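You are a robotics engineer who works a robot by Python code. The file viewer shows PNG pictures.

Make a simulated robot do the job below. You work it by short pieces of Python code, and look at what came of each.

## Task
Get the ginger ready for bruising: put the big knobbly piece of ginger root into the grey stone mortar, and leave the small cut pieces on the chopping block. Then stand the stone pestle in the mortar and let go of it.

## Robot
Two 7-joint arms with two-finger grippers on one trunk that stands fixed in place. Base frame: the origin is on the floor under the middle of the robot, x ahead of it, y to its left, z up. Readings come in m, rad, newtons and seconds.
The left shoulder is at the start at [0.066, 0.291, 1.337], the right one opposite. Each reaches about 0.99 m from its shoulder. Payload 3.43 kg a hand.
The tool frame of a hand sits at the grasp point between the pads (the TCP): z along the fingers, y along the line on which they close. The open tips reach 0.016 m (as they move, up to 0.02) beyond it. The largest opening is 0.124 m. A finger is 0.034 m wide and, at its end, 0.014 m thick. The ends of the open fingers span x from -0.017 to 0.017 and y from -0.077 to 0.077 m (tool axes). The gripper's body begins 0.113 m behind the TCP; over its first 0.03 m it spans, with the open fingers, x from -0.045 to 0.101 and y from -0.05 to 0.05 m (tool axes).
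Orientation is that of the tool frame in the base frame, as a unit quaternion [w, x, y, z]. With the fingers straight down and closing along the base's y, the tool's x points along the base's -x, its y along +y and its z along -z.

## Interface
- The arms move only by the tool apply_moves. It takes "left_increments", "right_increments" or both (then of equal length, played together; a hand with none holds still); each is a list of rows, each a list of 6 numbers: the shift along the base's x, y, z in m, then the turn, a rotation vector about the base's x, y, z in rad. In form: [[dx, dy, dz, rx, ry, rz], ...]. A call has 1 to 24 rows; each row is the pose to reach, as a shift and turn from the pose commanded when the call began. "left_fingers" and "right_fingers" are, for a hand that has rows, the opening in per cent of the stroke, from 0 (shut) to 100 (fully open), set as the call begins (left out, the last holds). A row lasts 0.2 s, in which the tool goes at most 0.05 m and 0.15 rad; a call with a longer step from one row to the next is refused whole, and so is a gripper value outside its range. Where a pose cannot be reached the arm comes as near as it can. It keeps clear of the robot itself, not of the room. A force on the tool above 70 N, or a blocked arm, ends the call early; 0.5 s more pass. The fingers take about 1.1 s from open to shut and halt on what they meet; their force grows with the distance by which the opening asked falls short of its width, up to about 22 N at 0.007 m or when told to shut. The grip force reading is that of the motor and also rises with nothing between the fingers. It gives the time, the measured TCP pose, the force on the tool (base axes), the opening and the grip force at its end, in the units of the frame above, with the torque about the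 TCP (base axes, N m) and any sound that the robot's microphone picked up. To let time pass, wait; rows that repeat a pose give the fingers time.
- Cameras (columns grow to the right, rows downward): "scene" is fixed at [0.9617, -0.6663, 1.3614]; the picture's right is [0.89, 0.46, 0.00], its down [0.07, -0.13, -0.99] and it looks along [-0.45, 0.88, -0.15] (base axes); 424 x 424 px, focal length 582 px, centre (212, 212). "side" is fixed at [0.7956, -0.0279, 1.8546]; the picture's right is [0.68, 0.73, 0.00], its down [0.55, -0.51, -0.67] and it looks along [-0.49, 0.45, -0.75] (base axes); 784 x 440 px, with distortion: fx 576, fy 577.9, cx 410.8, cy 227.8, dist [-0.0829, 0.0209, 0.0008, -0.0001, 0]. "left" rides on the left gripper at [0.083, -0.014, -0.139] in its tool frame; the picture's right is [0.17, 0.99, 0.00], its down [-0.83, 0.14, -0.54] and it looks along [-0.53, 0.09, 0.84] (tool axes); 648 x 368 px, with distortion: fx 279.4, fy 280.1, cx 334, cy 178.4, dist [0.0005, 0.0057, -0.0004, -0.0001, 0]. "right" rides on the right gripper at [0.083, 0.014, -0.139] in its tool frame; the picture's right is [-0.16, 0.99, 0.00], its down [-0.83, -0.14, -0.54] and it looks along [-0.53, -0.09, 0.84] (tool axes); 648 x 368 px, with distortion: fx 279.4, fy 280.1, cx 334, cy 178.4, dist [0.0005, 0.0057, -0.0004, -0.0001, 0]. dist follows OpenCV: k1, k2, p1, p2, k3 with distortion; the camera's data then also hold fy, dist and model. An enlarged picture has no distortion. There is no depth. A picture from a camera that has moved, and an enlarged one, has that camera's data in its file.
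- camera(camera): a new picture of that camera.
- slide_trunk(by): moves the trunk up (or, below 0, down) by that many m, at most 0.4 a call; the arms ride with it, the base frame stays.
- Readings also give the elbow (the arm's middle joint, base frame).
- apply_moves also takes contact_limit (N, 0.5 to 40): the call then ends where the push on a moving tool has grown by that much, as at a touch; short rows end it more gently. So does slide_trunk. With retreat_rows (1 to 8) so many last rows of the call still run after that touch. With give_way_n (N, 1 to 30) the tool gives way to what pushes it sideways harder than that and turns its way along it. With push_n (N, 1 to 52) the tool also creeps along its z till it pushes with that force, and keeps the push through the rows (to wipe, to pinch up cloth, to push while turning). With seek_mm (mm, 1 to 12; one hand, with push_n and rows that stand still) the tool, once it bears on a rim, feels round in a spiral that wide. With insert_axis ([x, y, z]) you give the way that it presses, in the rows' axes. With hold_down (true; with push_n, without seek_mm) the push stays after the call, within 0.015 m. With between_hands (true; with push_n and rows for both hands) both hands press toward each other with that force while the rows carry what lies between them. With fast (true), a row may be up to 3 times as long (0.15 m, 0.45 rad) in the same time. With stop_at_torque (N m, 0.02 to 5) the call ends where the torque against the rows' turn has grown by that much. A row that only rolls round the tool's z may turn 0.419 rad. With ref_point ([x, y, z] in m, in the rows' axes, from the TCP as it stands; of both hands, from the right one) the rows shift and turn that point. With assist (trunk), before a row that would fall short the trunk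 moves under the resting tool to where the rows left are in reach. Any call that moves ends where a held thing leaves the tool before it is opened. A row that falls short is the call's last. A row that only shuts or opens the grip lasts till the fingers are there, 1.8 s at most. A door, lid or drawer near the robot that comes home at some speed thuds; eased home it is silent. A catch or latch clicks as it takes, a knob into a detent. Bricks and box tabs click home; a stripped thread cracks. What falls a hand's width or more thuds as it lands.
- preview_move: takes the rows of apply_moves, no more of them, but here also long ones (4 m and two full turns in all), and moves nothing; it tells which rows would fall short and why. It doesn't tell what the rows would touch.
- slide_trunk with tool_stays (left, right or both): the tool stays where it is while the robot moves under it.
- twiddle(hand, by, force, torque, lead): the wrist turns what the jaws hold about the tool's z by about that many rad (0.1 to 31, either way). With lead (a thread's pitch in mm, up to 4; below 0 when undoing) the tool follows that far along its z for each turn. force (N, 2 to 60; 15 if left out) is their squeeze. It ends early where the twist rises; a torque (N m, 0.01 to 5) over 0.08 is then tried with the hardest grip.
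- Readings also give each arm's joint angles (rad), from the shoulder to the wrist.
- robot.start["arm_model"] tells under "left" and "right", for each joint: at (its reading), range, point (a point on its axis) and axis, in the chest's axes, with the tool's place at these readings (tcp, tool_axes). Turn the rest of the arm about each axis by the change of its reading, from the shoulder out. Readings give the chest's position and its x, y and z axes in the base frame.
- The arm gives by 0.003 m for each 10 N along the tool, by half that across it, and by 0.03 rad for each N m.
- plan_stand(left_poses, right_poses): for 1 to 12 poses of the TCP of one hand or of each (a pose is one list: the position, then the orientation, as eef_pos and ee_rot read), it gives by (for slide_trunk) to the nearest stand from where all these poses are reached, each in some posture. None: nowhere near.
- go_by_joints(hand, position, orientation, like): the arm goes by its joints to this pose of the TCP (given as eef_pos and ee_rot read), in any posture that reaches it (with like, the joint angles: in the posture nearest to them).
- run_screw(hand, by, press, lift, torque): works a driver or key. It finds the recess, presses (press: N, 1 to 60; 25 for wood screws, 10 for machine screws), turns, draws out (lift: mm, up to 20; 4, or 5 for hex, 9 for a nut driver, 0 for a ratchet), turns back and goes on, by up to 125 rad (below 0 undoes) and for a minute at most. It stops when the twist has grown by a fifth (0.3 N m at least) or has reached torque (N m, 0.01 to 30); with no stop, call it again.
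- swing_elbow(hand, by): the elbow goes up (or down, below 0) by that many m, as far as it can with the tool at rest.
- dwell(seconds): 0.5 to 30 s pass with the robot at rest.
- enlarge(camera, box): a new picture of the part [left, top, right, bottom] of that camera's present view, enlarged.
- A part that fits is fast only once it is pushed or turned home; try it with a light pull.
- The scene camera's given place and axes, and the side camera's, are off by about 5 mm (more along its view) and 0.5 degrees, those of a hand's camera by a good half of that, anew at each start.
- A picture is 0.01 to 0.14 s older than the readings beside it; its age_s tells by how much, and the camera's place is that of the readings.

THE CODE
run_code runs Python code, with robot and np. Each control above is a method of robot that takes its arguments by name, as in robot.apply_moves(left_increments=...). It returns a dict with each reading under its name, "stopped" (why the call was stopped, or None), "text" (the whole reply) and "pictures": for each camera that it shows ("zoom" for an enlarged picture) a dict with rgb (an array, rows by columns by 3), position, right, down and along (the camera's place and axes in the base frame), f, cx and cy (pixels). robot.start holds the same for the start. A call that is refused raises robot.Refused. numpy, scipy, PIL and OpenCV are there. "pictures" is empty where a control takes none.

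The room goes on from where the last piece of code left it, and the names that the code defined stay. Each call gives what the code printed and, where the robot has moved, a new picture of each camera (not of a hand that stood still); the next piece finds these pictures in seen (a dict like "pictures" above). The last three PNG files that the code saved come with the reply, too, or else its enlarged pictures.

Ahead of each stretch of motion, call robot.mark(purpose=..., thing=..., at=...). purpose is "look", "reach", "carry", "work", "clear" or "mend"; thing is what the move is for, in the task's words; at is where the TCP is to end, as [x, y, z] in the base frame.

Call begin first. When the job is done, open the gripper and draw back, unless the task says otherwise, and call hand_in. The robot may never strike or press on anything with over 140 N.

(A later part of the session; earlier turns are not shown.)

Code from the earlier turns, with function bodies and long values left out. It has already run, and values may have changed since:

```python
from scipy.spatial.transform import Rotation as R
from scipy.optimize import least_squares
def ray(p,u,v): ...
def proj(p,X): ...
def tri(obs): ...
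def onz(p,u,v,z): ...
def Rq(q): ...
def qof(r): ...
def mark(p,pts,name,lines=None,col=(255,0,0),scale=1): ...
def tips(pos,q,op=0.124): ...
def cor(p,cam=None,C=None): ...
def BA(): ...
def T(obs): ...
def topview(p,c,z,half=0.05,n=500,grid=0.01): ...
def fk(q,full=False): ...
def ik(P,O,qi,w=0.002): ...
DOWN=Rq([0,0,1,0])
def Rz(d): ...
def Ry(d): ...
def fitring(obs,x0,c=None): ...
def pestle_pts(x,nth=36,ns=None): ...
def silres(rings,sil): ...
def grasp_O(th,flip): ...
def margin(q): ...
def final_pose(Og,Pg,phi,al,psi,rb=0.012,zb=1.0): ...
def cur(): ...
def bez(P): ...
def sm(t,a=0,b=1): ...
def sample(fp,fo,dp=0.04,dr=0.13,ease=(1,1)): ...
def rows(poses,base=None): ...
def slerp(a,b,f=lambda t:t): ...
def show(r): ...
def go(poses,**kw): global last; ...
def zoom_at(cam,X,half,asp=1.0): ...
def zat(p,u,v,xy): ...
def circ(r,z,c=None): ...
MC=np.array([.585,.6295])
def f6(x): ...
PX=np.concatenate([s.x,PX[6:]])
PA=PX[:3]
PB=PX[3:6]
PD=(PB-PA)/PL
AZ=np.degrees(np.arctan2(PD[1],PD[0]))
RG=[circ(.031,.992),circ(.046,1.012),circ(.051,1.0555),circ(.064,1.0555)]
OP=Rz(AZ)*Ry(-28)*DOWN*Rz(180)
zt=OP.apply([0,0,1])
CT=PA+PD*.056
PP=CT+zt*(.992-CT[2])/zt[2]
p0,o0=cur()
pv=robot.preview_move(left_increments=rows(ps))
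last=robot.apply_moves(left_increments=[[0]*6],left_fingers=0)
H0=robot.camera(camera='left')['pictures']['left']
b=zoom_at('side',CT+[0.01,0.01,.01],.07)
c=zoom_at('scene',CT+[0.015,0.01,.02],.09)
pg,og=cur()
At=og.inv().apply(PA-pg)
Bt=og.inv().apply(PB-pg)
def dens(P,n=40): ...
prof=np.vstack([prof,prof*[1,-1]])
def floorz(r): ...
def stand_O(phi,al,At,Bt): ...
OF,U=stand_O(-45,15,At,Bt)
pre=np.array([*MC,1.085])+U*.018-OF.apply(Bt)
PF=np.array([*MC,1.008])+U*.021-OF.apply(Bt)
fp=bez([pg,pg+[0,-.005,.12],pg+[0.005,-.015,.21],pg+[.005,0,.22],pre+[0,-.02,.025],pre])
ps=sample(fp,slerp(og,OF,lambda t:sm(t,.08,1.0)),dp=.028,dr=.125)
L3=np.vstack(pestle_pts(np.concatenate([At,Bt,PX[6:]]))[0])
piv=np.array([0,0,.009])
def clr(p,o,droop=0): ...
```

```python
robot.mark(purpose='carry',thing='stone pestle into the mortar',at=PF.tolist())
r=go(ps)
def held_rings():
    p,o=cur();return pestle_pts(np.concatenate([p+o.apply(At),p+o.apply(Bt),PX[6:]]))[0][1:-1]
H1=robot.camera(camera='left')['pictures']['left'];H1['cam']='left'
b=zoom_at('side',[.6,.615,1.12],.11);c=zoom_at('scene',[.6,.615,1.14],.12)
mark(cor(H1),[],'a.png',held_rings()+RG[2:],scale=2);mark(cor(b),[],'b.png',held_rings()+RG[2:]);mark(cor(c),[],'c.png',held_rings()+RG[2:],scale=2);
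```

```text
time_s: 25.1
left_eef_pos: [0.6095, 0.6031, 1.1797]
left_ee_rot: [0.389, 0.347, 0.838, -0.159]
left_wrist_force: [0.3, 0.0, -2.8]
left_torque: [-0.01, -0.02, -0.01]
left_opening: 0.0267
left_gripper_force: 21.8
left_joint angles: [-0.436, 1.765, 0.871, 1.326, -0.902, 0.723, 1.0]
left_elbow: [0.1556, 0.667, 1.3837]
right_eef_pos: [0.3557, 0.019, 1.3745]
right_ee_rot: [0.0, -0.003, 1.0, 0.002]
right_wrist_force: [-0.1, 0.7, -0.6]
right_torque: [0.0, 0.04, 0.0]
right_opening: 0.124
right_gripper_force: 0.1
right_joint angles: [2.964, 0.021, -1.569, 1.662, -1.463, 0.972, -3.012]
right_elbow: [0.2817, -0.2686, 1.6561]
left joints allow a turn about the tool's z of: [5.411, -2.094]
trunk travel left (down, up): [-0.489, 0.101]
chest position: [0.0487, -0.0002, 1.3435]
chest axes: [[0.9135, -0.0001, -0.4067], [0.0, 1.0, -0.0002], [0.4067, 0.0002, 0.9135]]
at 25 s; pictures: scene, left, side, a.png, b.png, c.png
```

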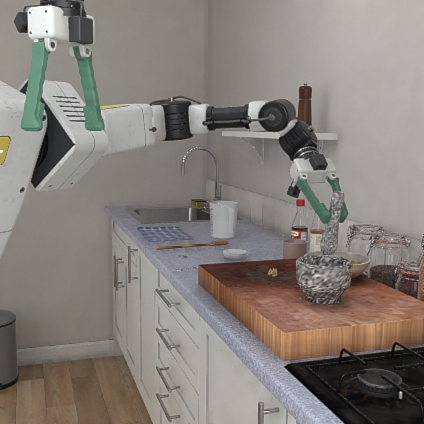

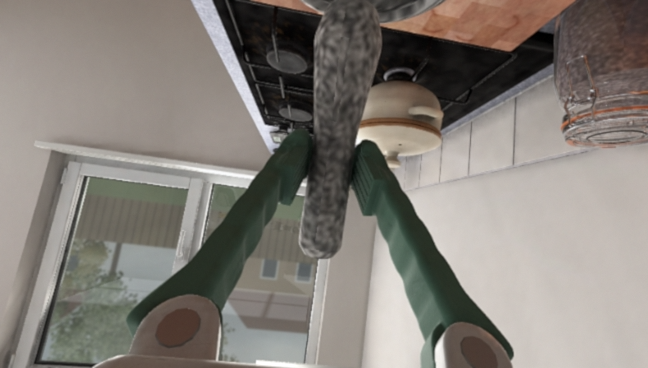

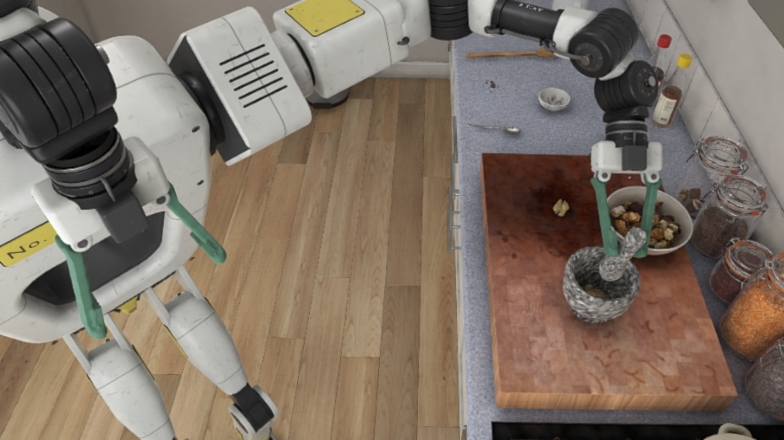

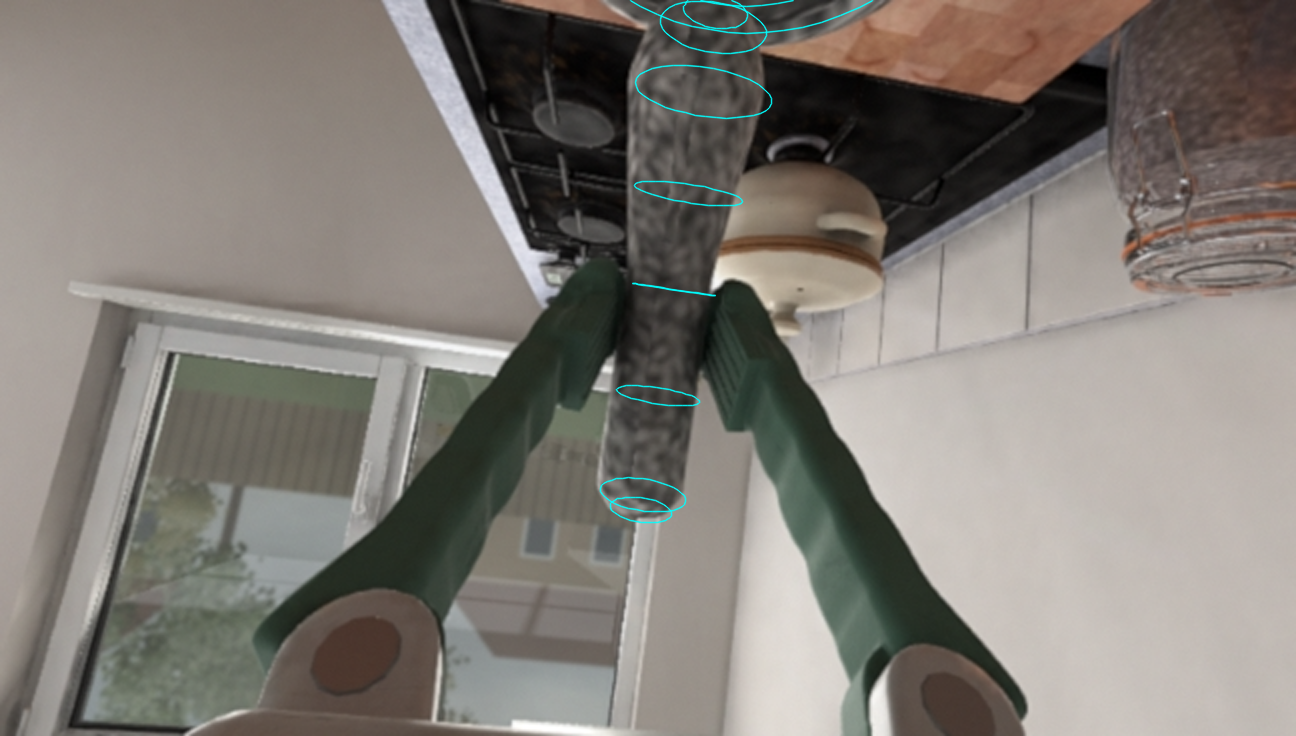

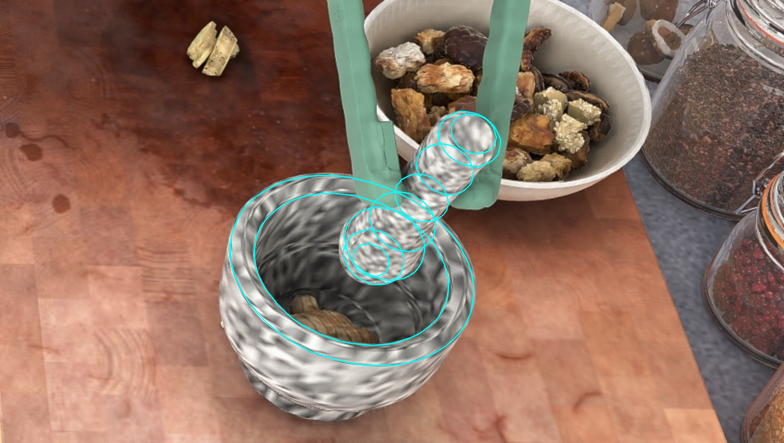

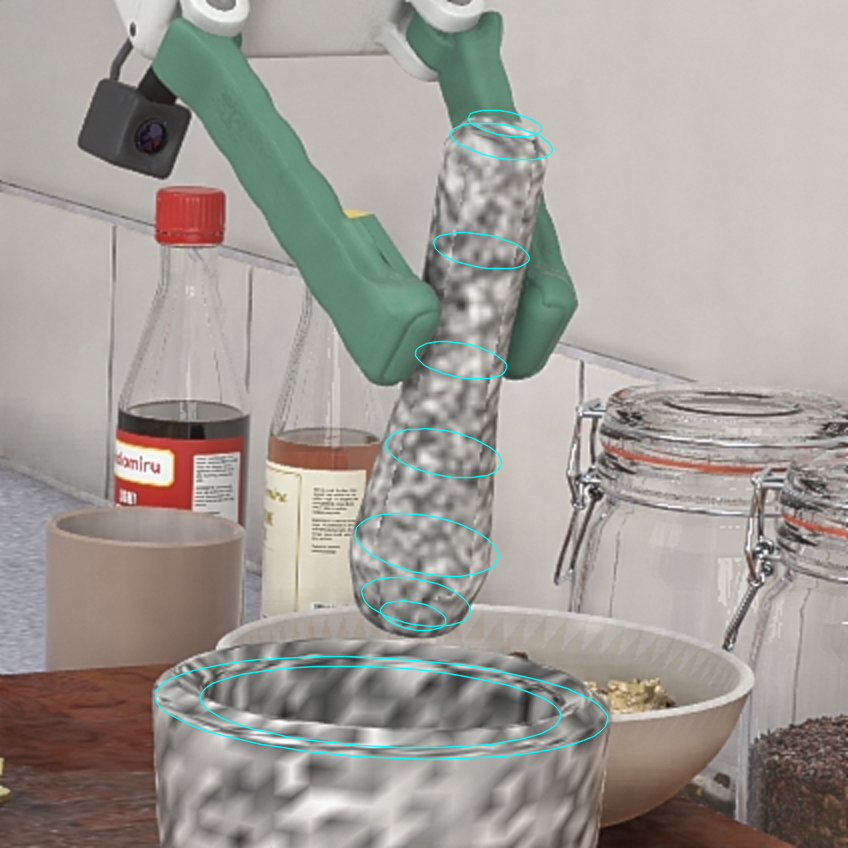

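```python
p0,o0=cur()
PF=np.array([*MC,0.999])+U*.0195-OF.apply(Bt)
robot.mark(purpose='carry',thing='stone pestle into the mortar',at=(PF+[0,0,.006]).tolist())
r=go([(p0+(PF-p0)*t,OF) for t in (.4,.8,.835,.87,.9,.925,.95,.975,1)],contact_limit=2.5)
p,o=cur();Bw=p+o.apply(Bt);print('head',Bw,(Bw[:2]-MC)@U[:2])
H1=robot.camera(camera='left')['pictures']['left'];H1['cam']='left'
b=zoom_at('side',[.6,.615,1.07],.08);c=zoom_at('scene',[.6,.615,1.07],.11)
mark(cor(H1),[],'a.png',RG[2:],scale=2);mark(cor(b),[],'b.png',RG[2:]);mark(cor(c),[],'c.png',held_rings()+RG[2:],scale=2);
```

```text
time_s: 29.3
left_eef_pos: [0.6102, 0.6037, 1.1034]
left_ee_rot: [0.387, 0.351, 0.837, -0.162]
left_wrist_force: [-0.2, 0.4, -3.3]
left_torque: [0.0, 0.01, 0.01]
left_opening: 0.0267
left_gripper_force: 22.1
left_joint angles: [-0.606, 1.759, 0.819, 1.332, -0.661, 0.731, 1.037]
left_elbow: [0.1597, 0.6636, 1.363]
right_eef_pos: [0.3558, 0.0189, 1.3743]
right_ee_rot: [0.0, -0.003, 1.0, 0.002]
right_wrist_force: [0.4, -0.1, 0.6]
right_torque: [0.0, -0.01, -0.02]
right_opening: 0.124
right_gripper_force: 0.0
right_joint angles: [2.964, 0.021, -1.569, 1.663, -1.463, 0.972, -3.012]
right_elbow: [0.2811, -0.266, 1.6533]
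left joints allow a turn about the tool's z of: [5.236, -2.094]
trunk travel left (down, up): [-0.488, 0.102]
chest position: [0.0489, -0.0002, 1.3434]
chest axes: [[0.9135, -0.0001, -0.4069], [0.0, 1.0, -0.0002], [0.4069, 0.0002, 0.9135]]
stopped in row 6 (left hand): the force on the tool changed by as much as was asked; the commanded pose now lies on the row's line, as far along as the tool got
head [0.5984 0.6162 1.0097] 0.01883384828688326
at 29 s; pictures: scene, left, side, a.png, b.png, c.png
```

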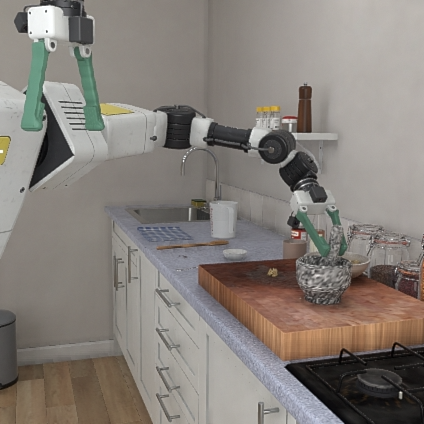

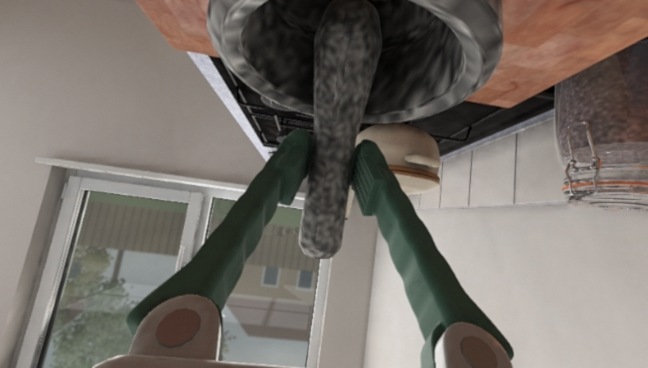

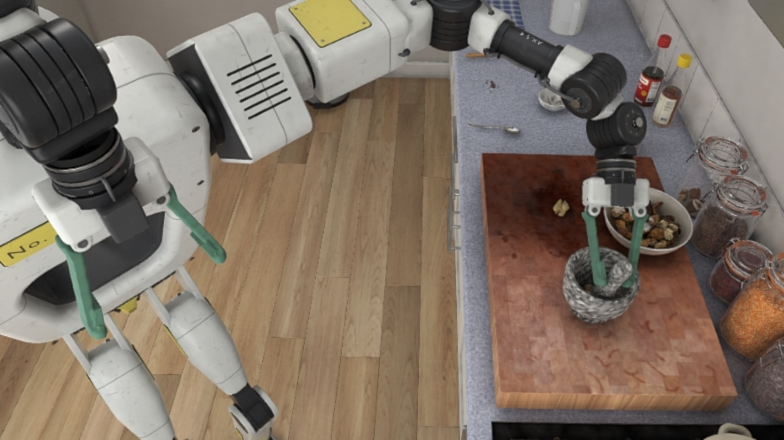

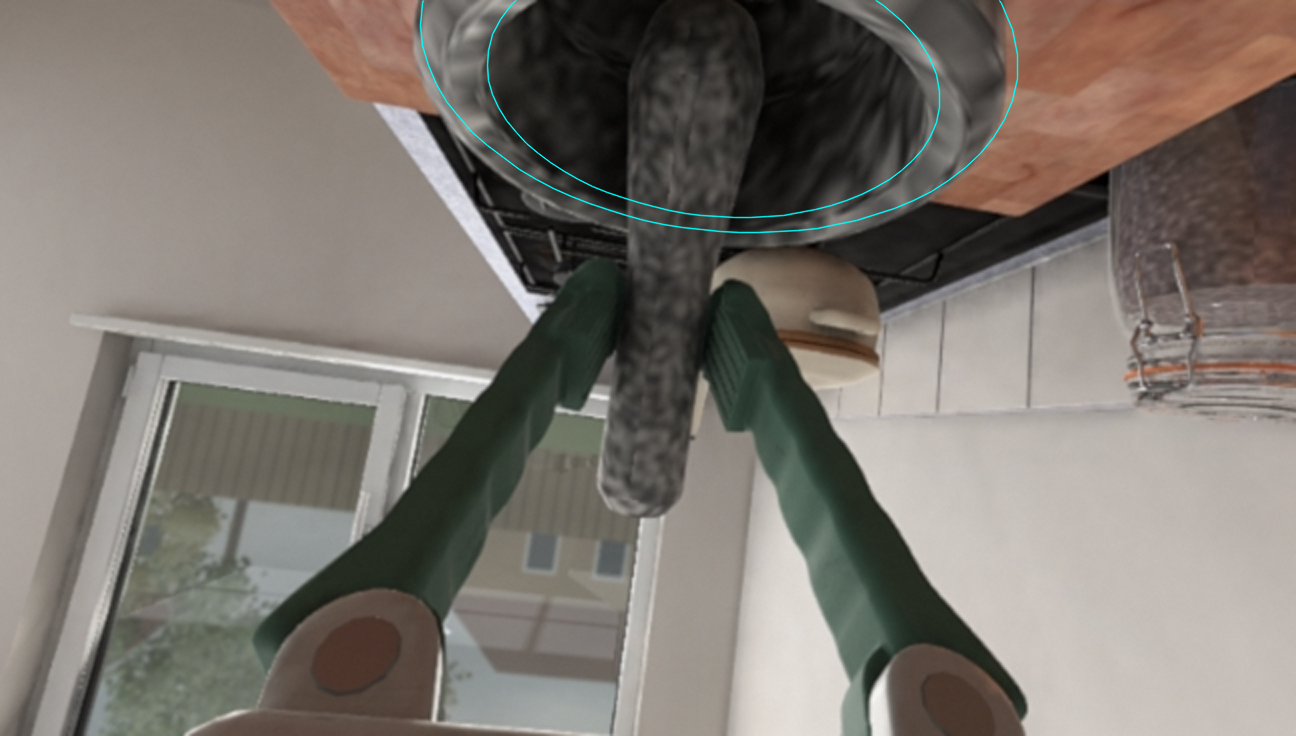

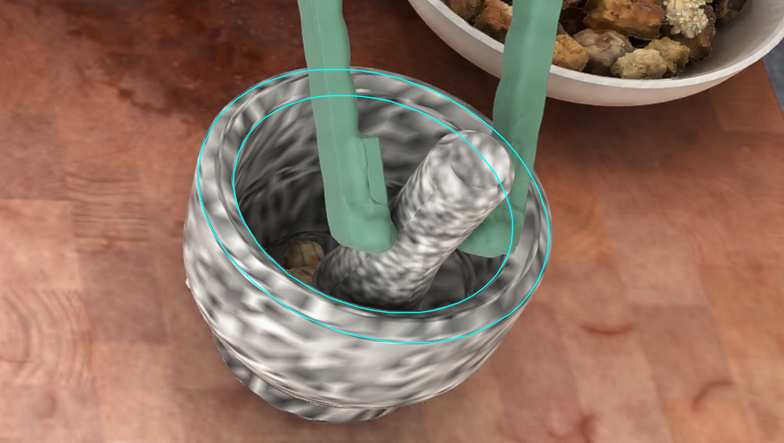

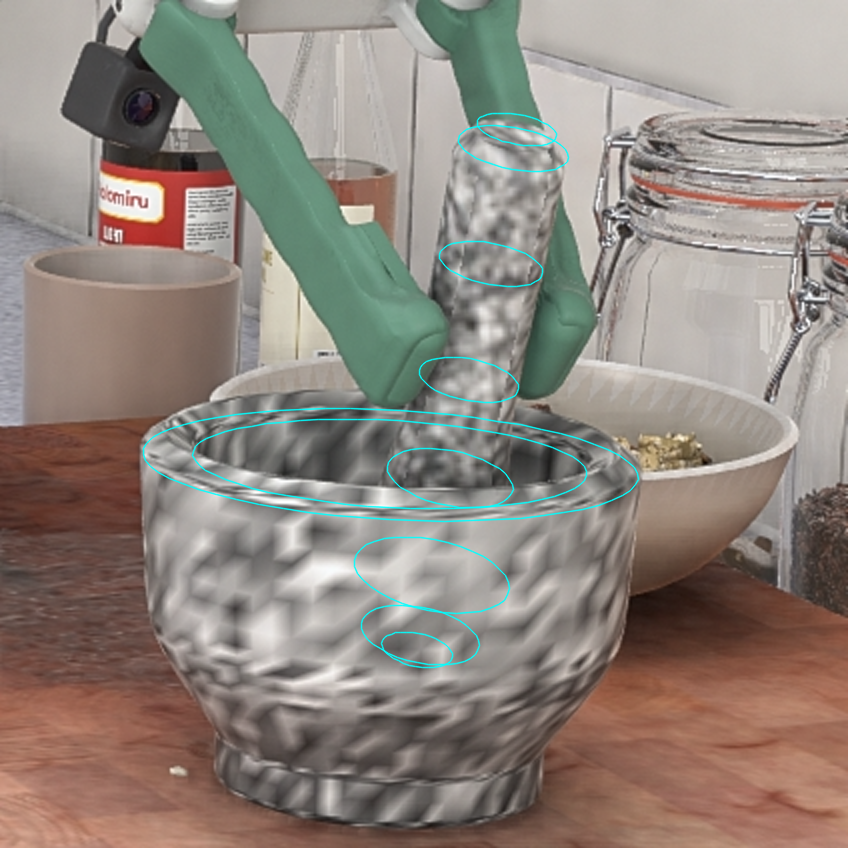

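```python
p0,o0=cur()
END=p0-o0.apply([0,0,1])*.13+[-.04,-.03,.05]
robot.mark(purpose='clear',thing='stone pestle',at=END.tolist())
last=robot.apply_moves(left_increments=[[0]*6],left_fingers=65);print(last['text'])
b=zoom_at('side',[.6,.615,1.07],.08);c=zoom_at('scene',[.6,.615,1.07],.11)
mark(cor(b),[],'b.png',RG[2:]);mark(cor(c),[],'c.png',held_rings(),scale=2);
```

```text
time_s: 30.2
left_eef_pos: [0.6109, 0.6027, 1.1029]
left_ee_rot: [0.39, 0.35, 0.836, -0.162]
left_wrist_force: [-1.1, 0.0, 0.1]
left_mean force: [0.07, 0.14, -0.46]
left_torque: [0.01, -0.01, 0.02]
left_opening: 0.0801
left_gripper_force: 0.0
left_joint angles: [-0.607, 1.758, 0.819, 1.333, -0.653, 0.733, 1.038]
left_elbow: [0.1562, 0.6665, 1.3646]
right_eef_pos: [0.3557, 0.0186, 1.3743]
right_ee_rot: [0.0, -0.002, 1.0, 0.002]
right_wrist_force: [-0.6, 0.0, -0.1]
right_mean force: [0.09, 0.04, 0.06]
right_torque: [-0.02, 0.01, 0.0]
right_opening: 0.124
right_gripper_force: 0.1
right_joint angles: [2.964, 0.021, -1.569, 1.663, -1.463, 0.972, -3.012]
right_elbow: [0.2811, -0.266, 1.6533]
left joints allow a turn about the tool's z of: [5.236, -2.094]
trunk travel left (down, up): [-0.488, 0.102]
chest position: [0.0487, -0.0005, 1.3435]
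chest axes: [[0.9135, 0.0, -0.4067], [0.0, 1.0, 0.0], [0.4067, 0.0, 0.9135]]
at 30 s; pictures: scene, left, side, b.png, c.png
```

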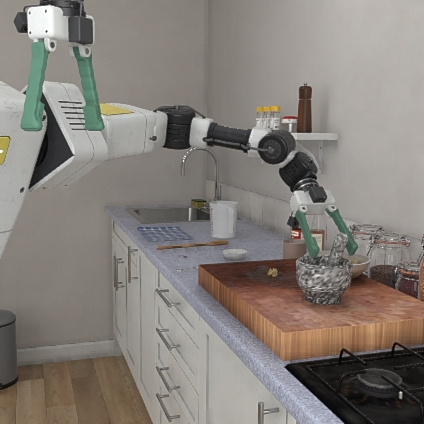

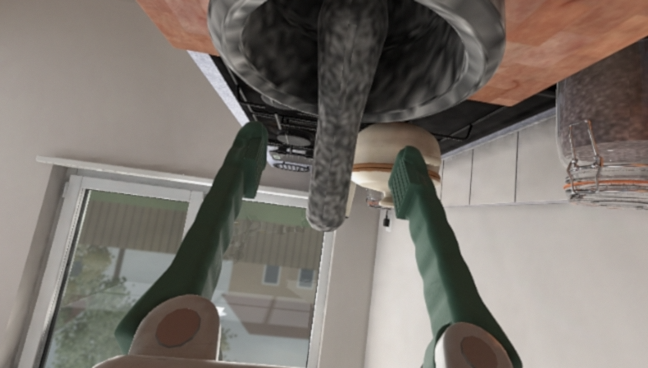

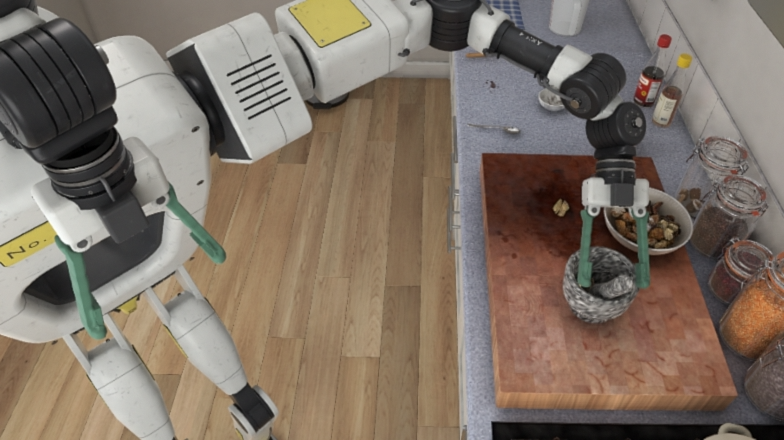

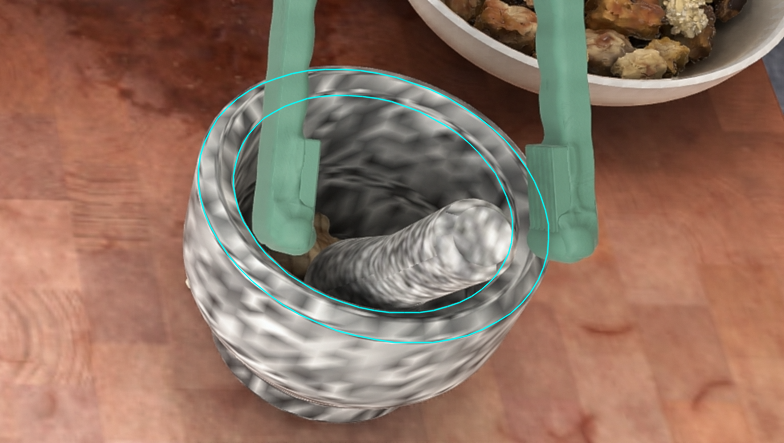

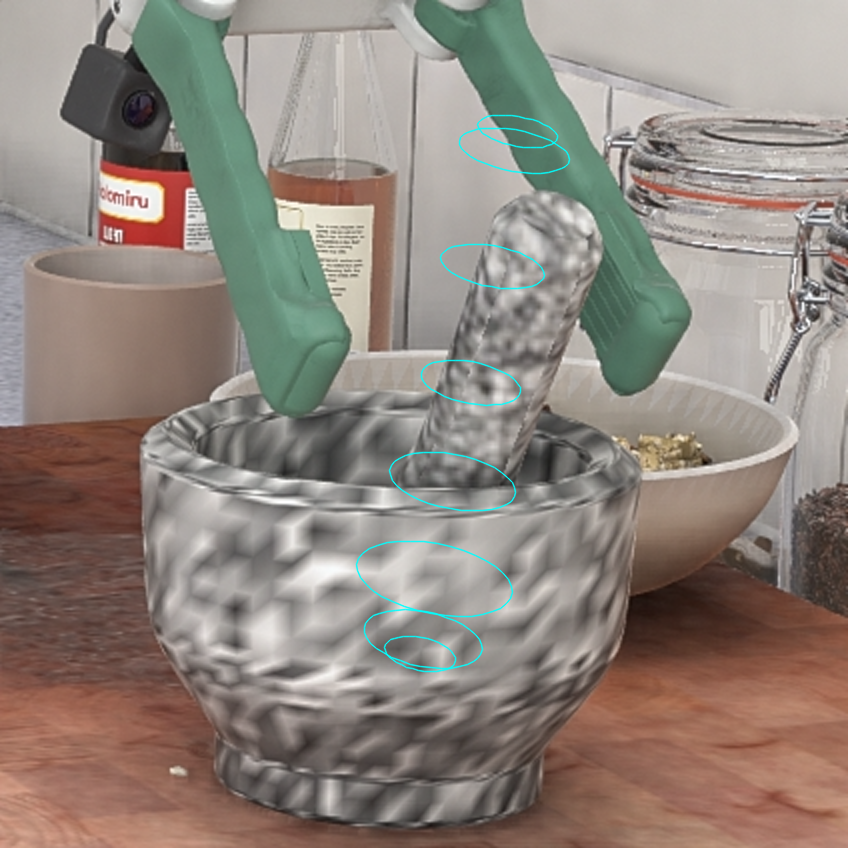

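```python
p0,o0=cur()
ps=sample(bez([p0,p0-o0.apply([0,0,1])*.08,END]),lambda t:o0,dp=.035)
pv=robot.preview_move(left_increments=rows(ps));print(pv['text'])
if 'every row' in pv['text']:
    r=go(ps,left_fingers=100)
    E1=zoom_at('side',[.6,.615,1.05],.08);E2=zoom_at('scene',[.6,.615,1.07],.11);E3=robot.enlarge(camera='side',box=[510,165,600,235])['pictures']['zoom']
    mark(E1,[],'a.png');mark(E2,[],'b.png',scale=2);mark(E3,[],'c.png');
```

```text
every row is in reach
time_s: 33.6
left_eef_pos: [0.4986, 0.6446, 1.2378]
left_ee_rot: [0.39, 0.35, 0.837, -0.161]
left_wrist_force: [-0.1, 0.0, -0.8]
left_torque: [0.02, 0.0, -0.02]
left_opening: 0.1241
left_gripper_force: 0.1
left_joint angles: [0.637, 2.058, -0.611, 1.543, -0.208, 1.002, 1.375]
left_elbow: [0.0556, 0.6381, 1.5031]
right_eef_pos: [0.3555, 0.0187, 1.3744]
right_ee_rot: [0.0, -0.002, 1.0, 0.002]
right_wrist_force: [0.6, -0.7, 0.1]
right_torque: [-0.03, 0.01, -0.01]
right_opening: 0.124
right_gripper_force: 0.1
right_joint angles: [2.96, 0.023, -1.569, 1.665, -1.461, 0.97, -3.011]
right_elbow: [0.2823, -0.2691, 1.6544]
left joints allow a turn about the tool's z of: [5.236, -2.269]
trunk travel left (down, up): [-0.488, 0.102]
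chest position: [0.0479, 0.0006, 1.3441]
chest axes: [[0.9144, 0.0, -0.4049], [0.0, 1.0, -0.0001], [0.4049, 0.0001, 0.9144]]
at 34 s; pictures: scene, left, side, a.png, b.png, c.png
```

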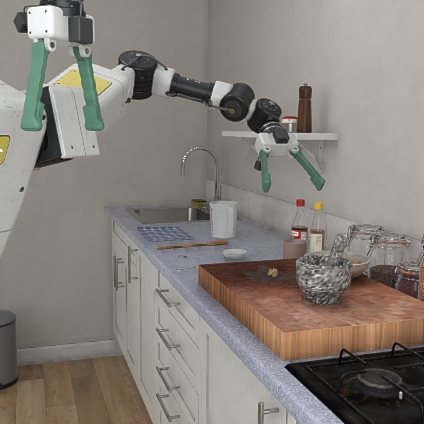

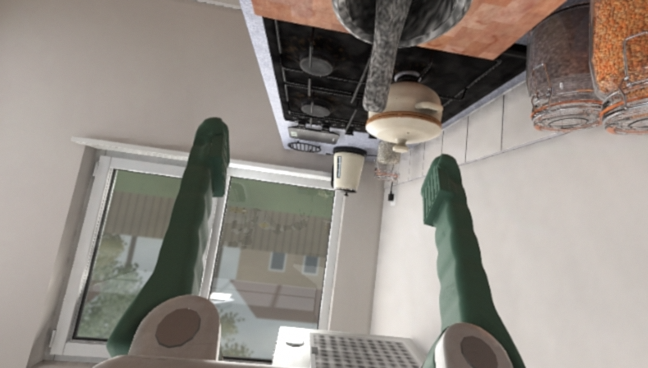

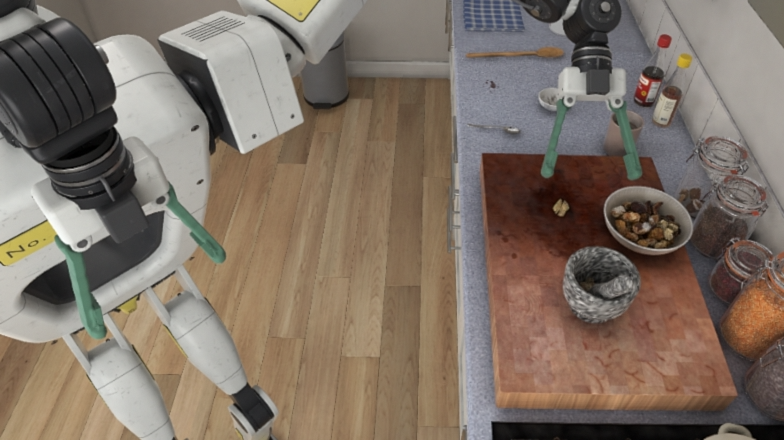

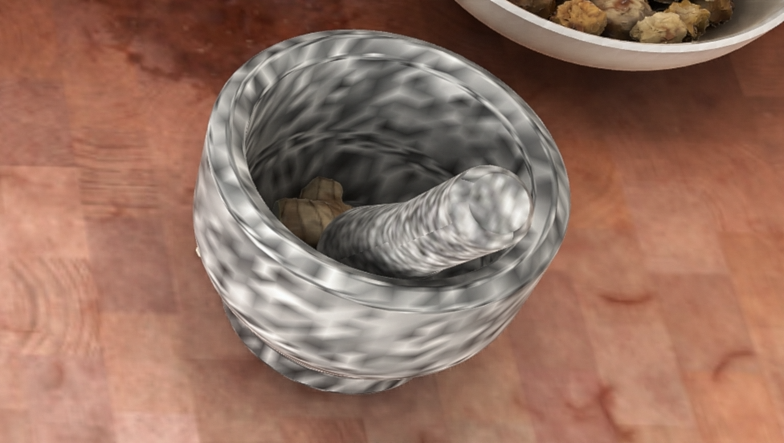

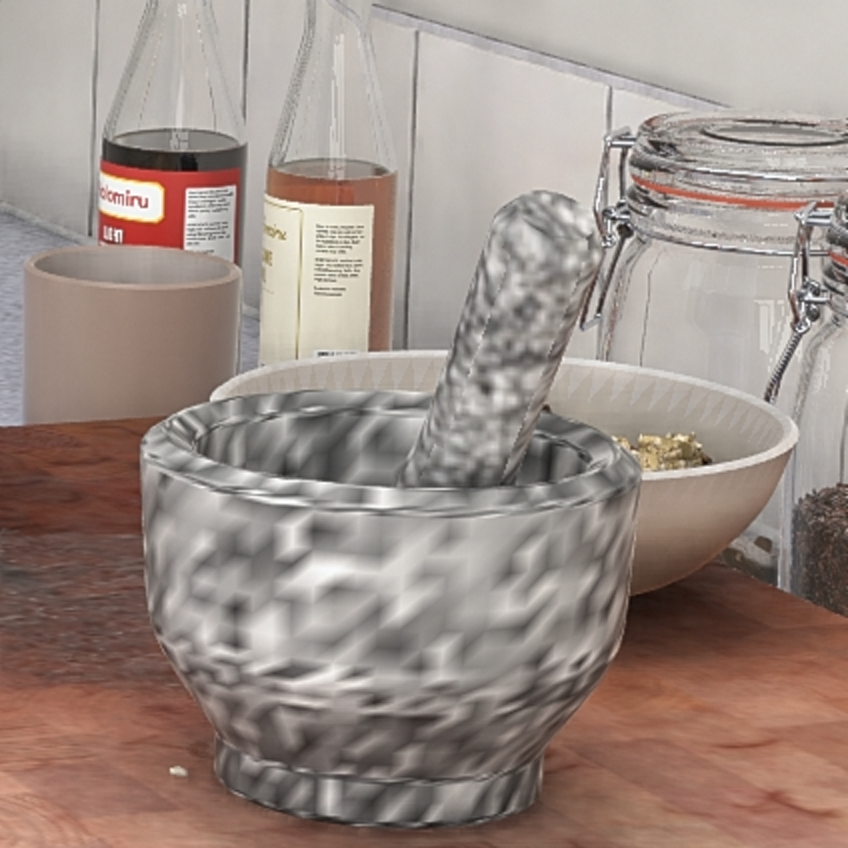

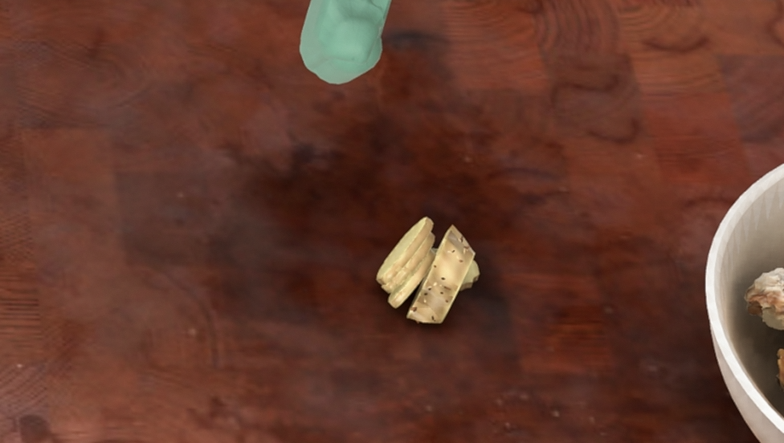

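```python
sil3=[(E1,[(317,247),(335,217),(360,205),(405,201),(445,181),(485,165),(522,180),(531,212),(515,243),(470,260),(430,275)]),
(E2,[(u/2,v/2) for u,v in [(402,475),(430,405),(460,315),(493,215),(540,189),(590,210),(602,245),(570,335),(540,415),(515,480)]])]
def f6(x): return np.append(silres(pestle_pts(np.concatenate([x,PX[6:]]))[0],sil3),np.linalg.norm(x[:3]-x[3:])-.15)
x0=np.concatenate([T([(E1,497,203),(E2,275,110)])[0],[.592,.622,.997]])
s=least_squares(f6,x0,jac=lambda x:np.stack([(f6(x+e*1e-4)-f6(x-e*1e-4))/2e-4 for e in np.eye(6)],1))
d=s.x[:3]-s.x[3:];print(s.x,np.abs(s.fun).max(),'lean',np.degrees(np.arccos(d[2]/np.linalg.norm(d))))
```

```text
[0.6397 0.5773 1.1354 0.5895 0.6242 1.0018] 0.0012293848807971737 lean 27.18187358186112
at 34 s; pictures: none, as the robot has not moved
```

Request:
hand_in()

```text
Handed in.
```

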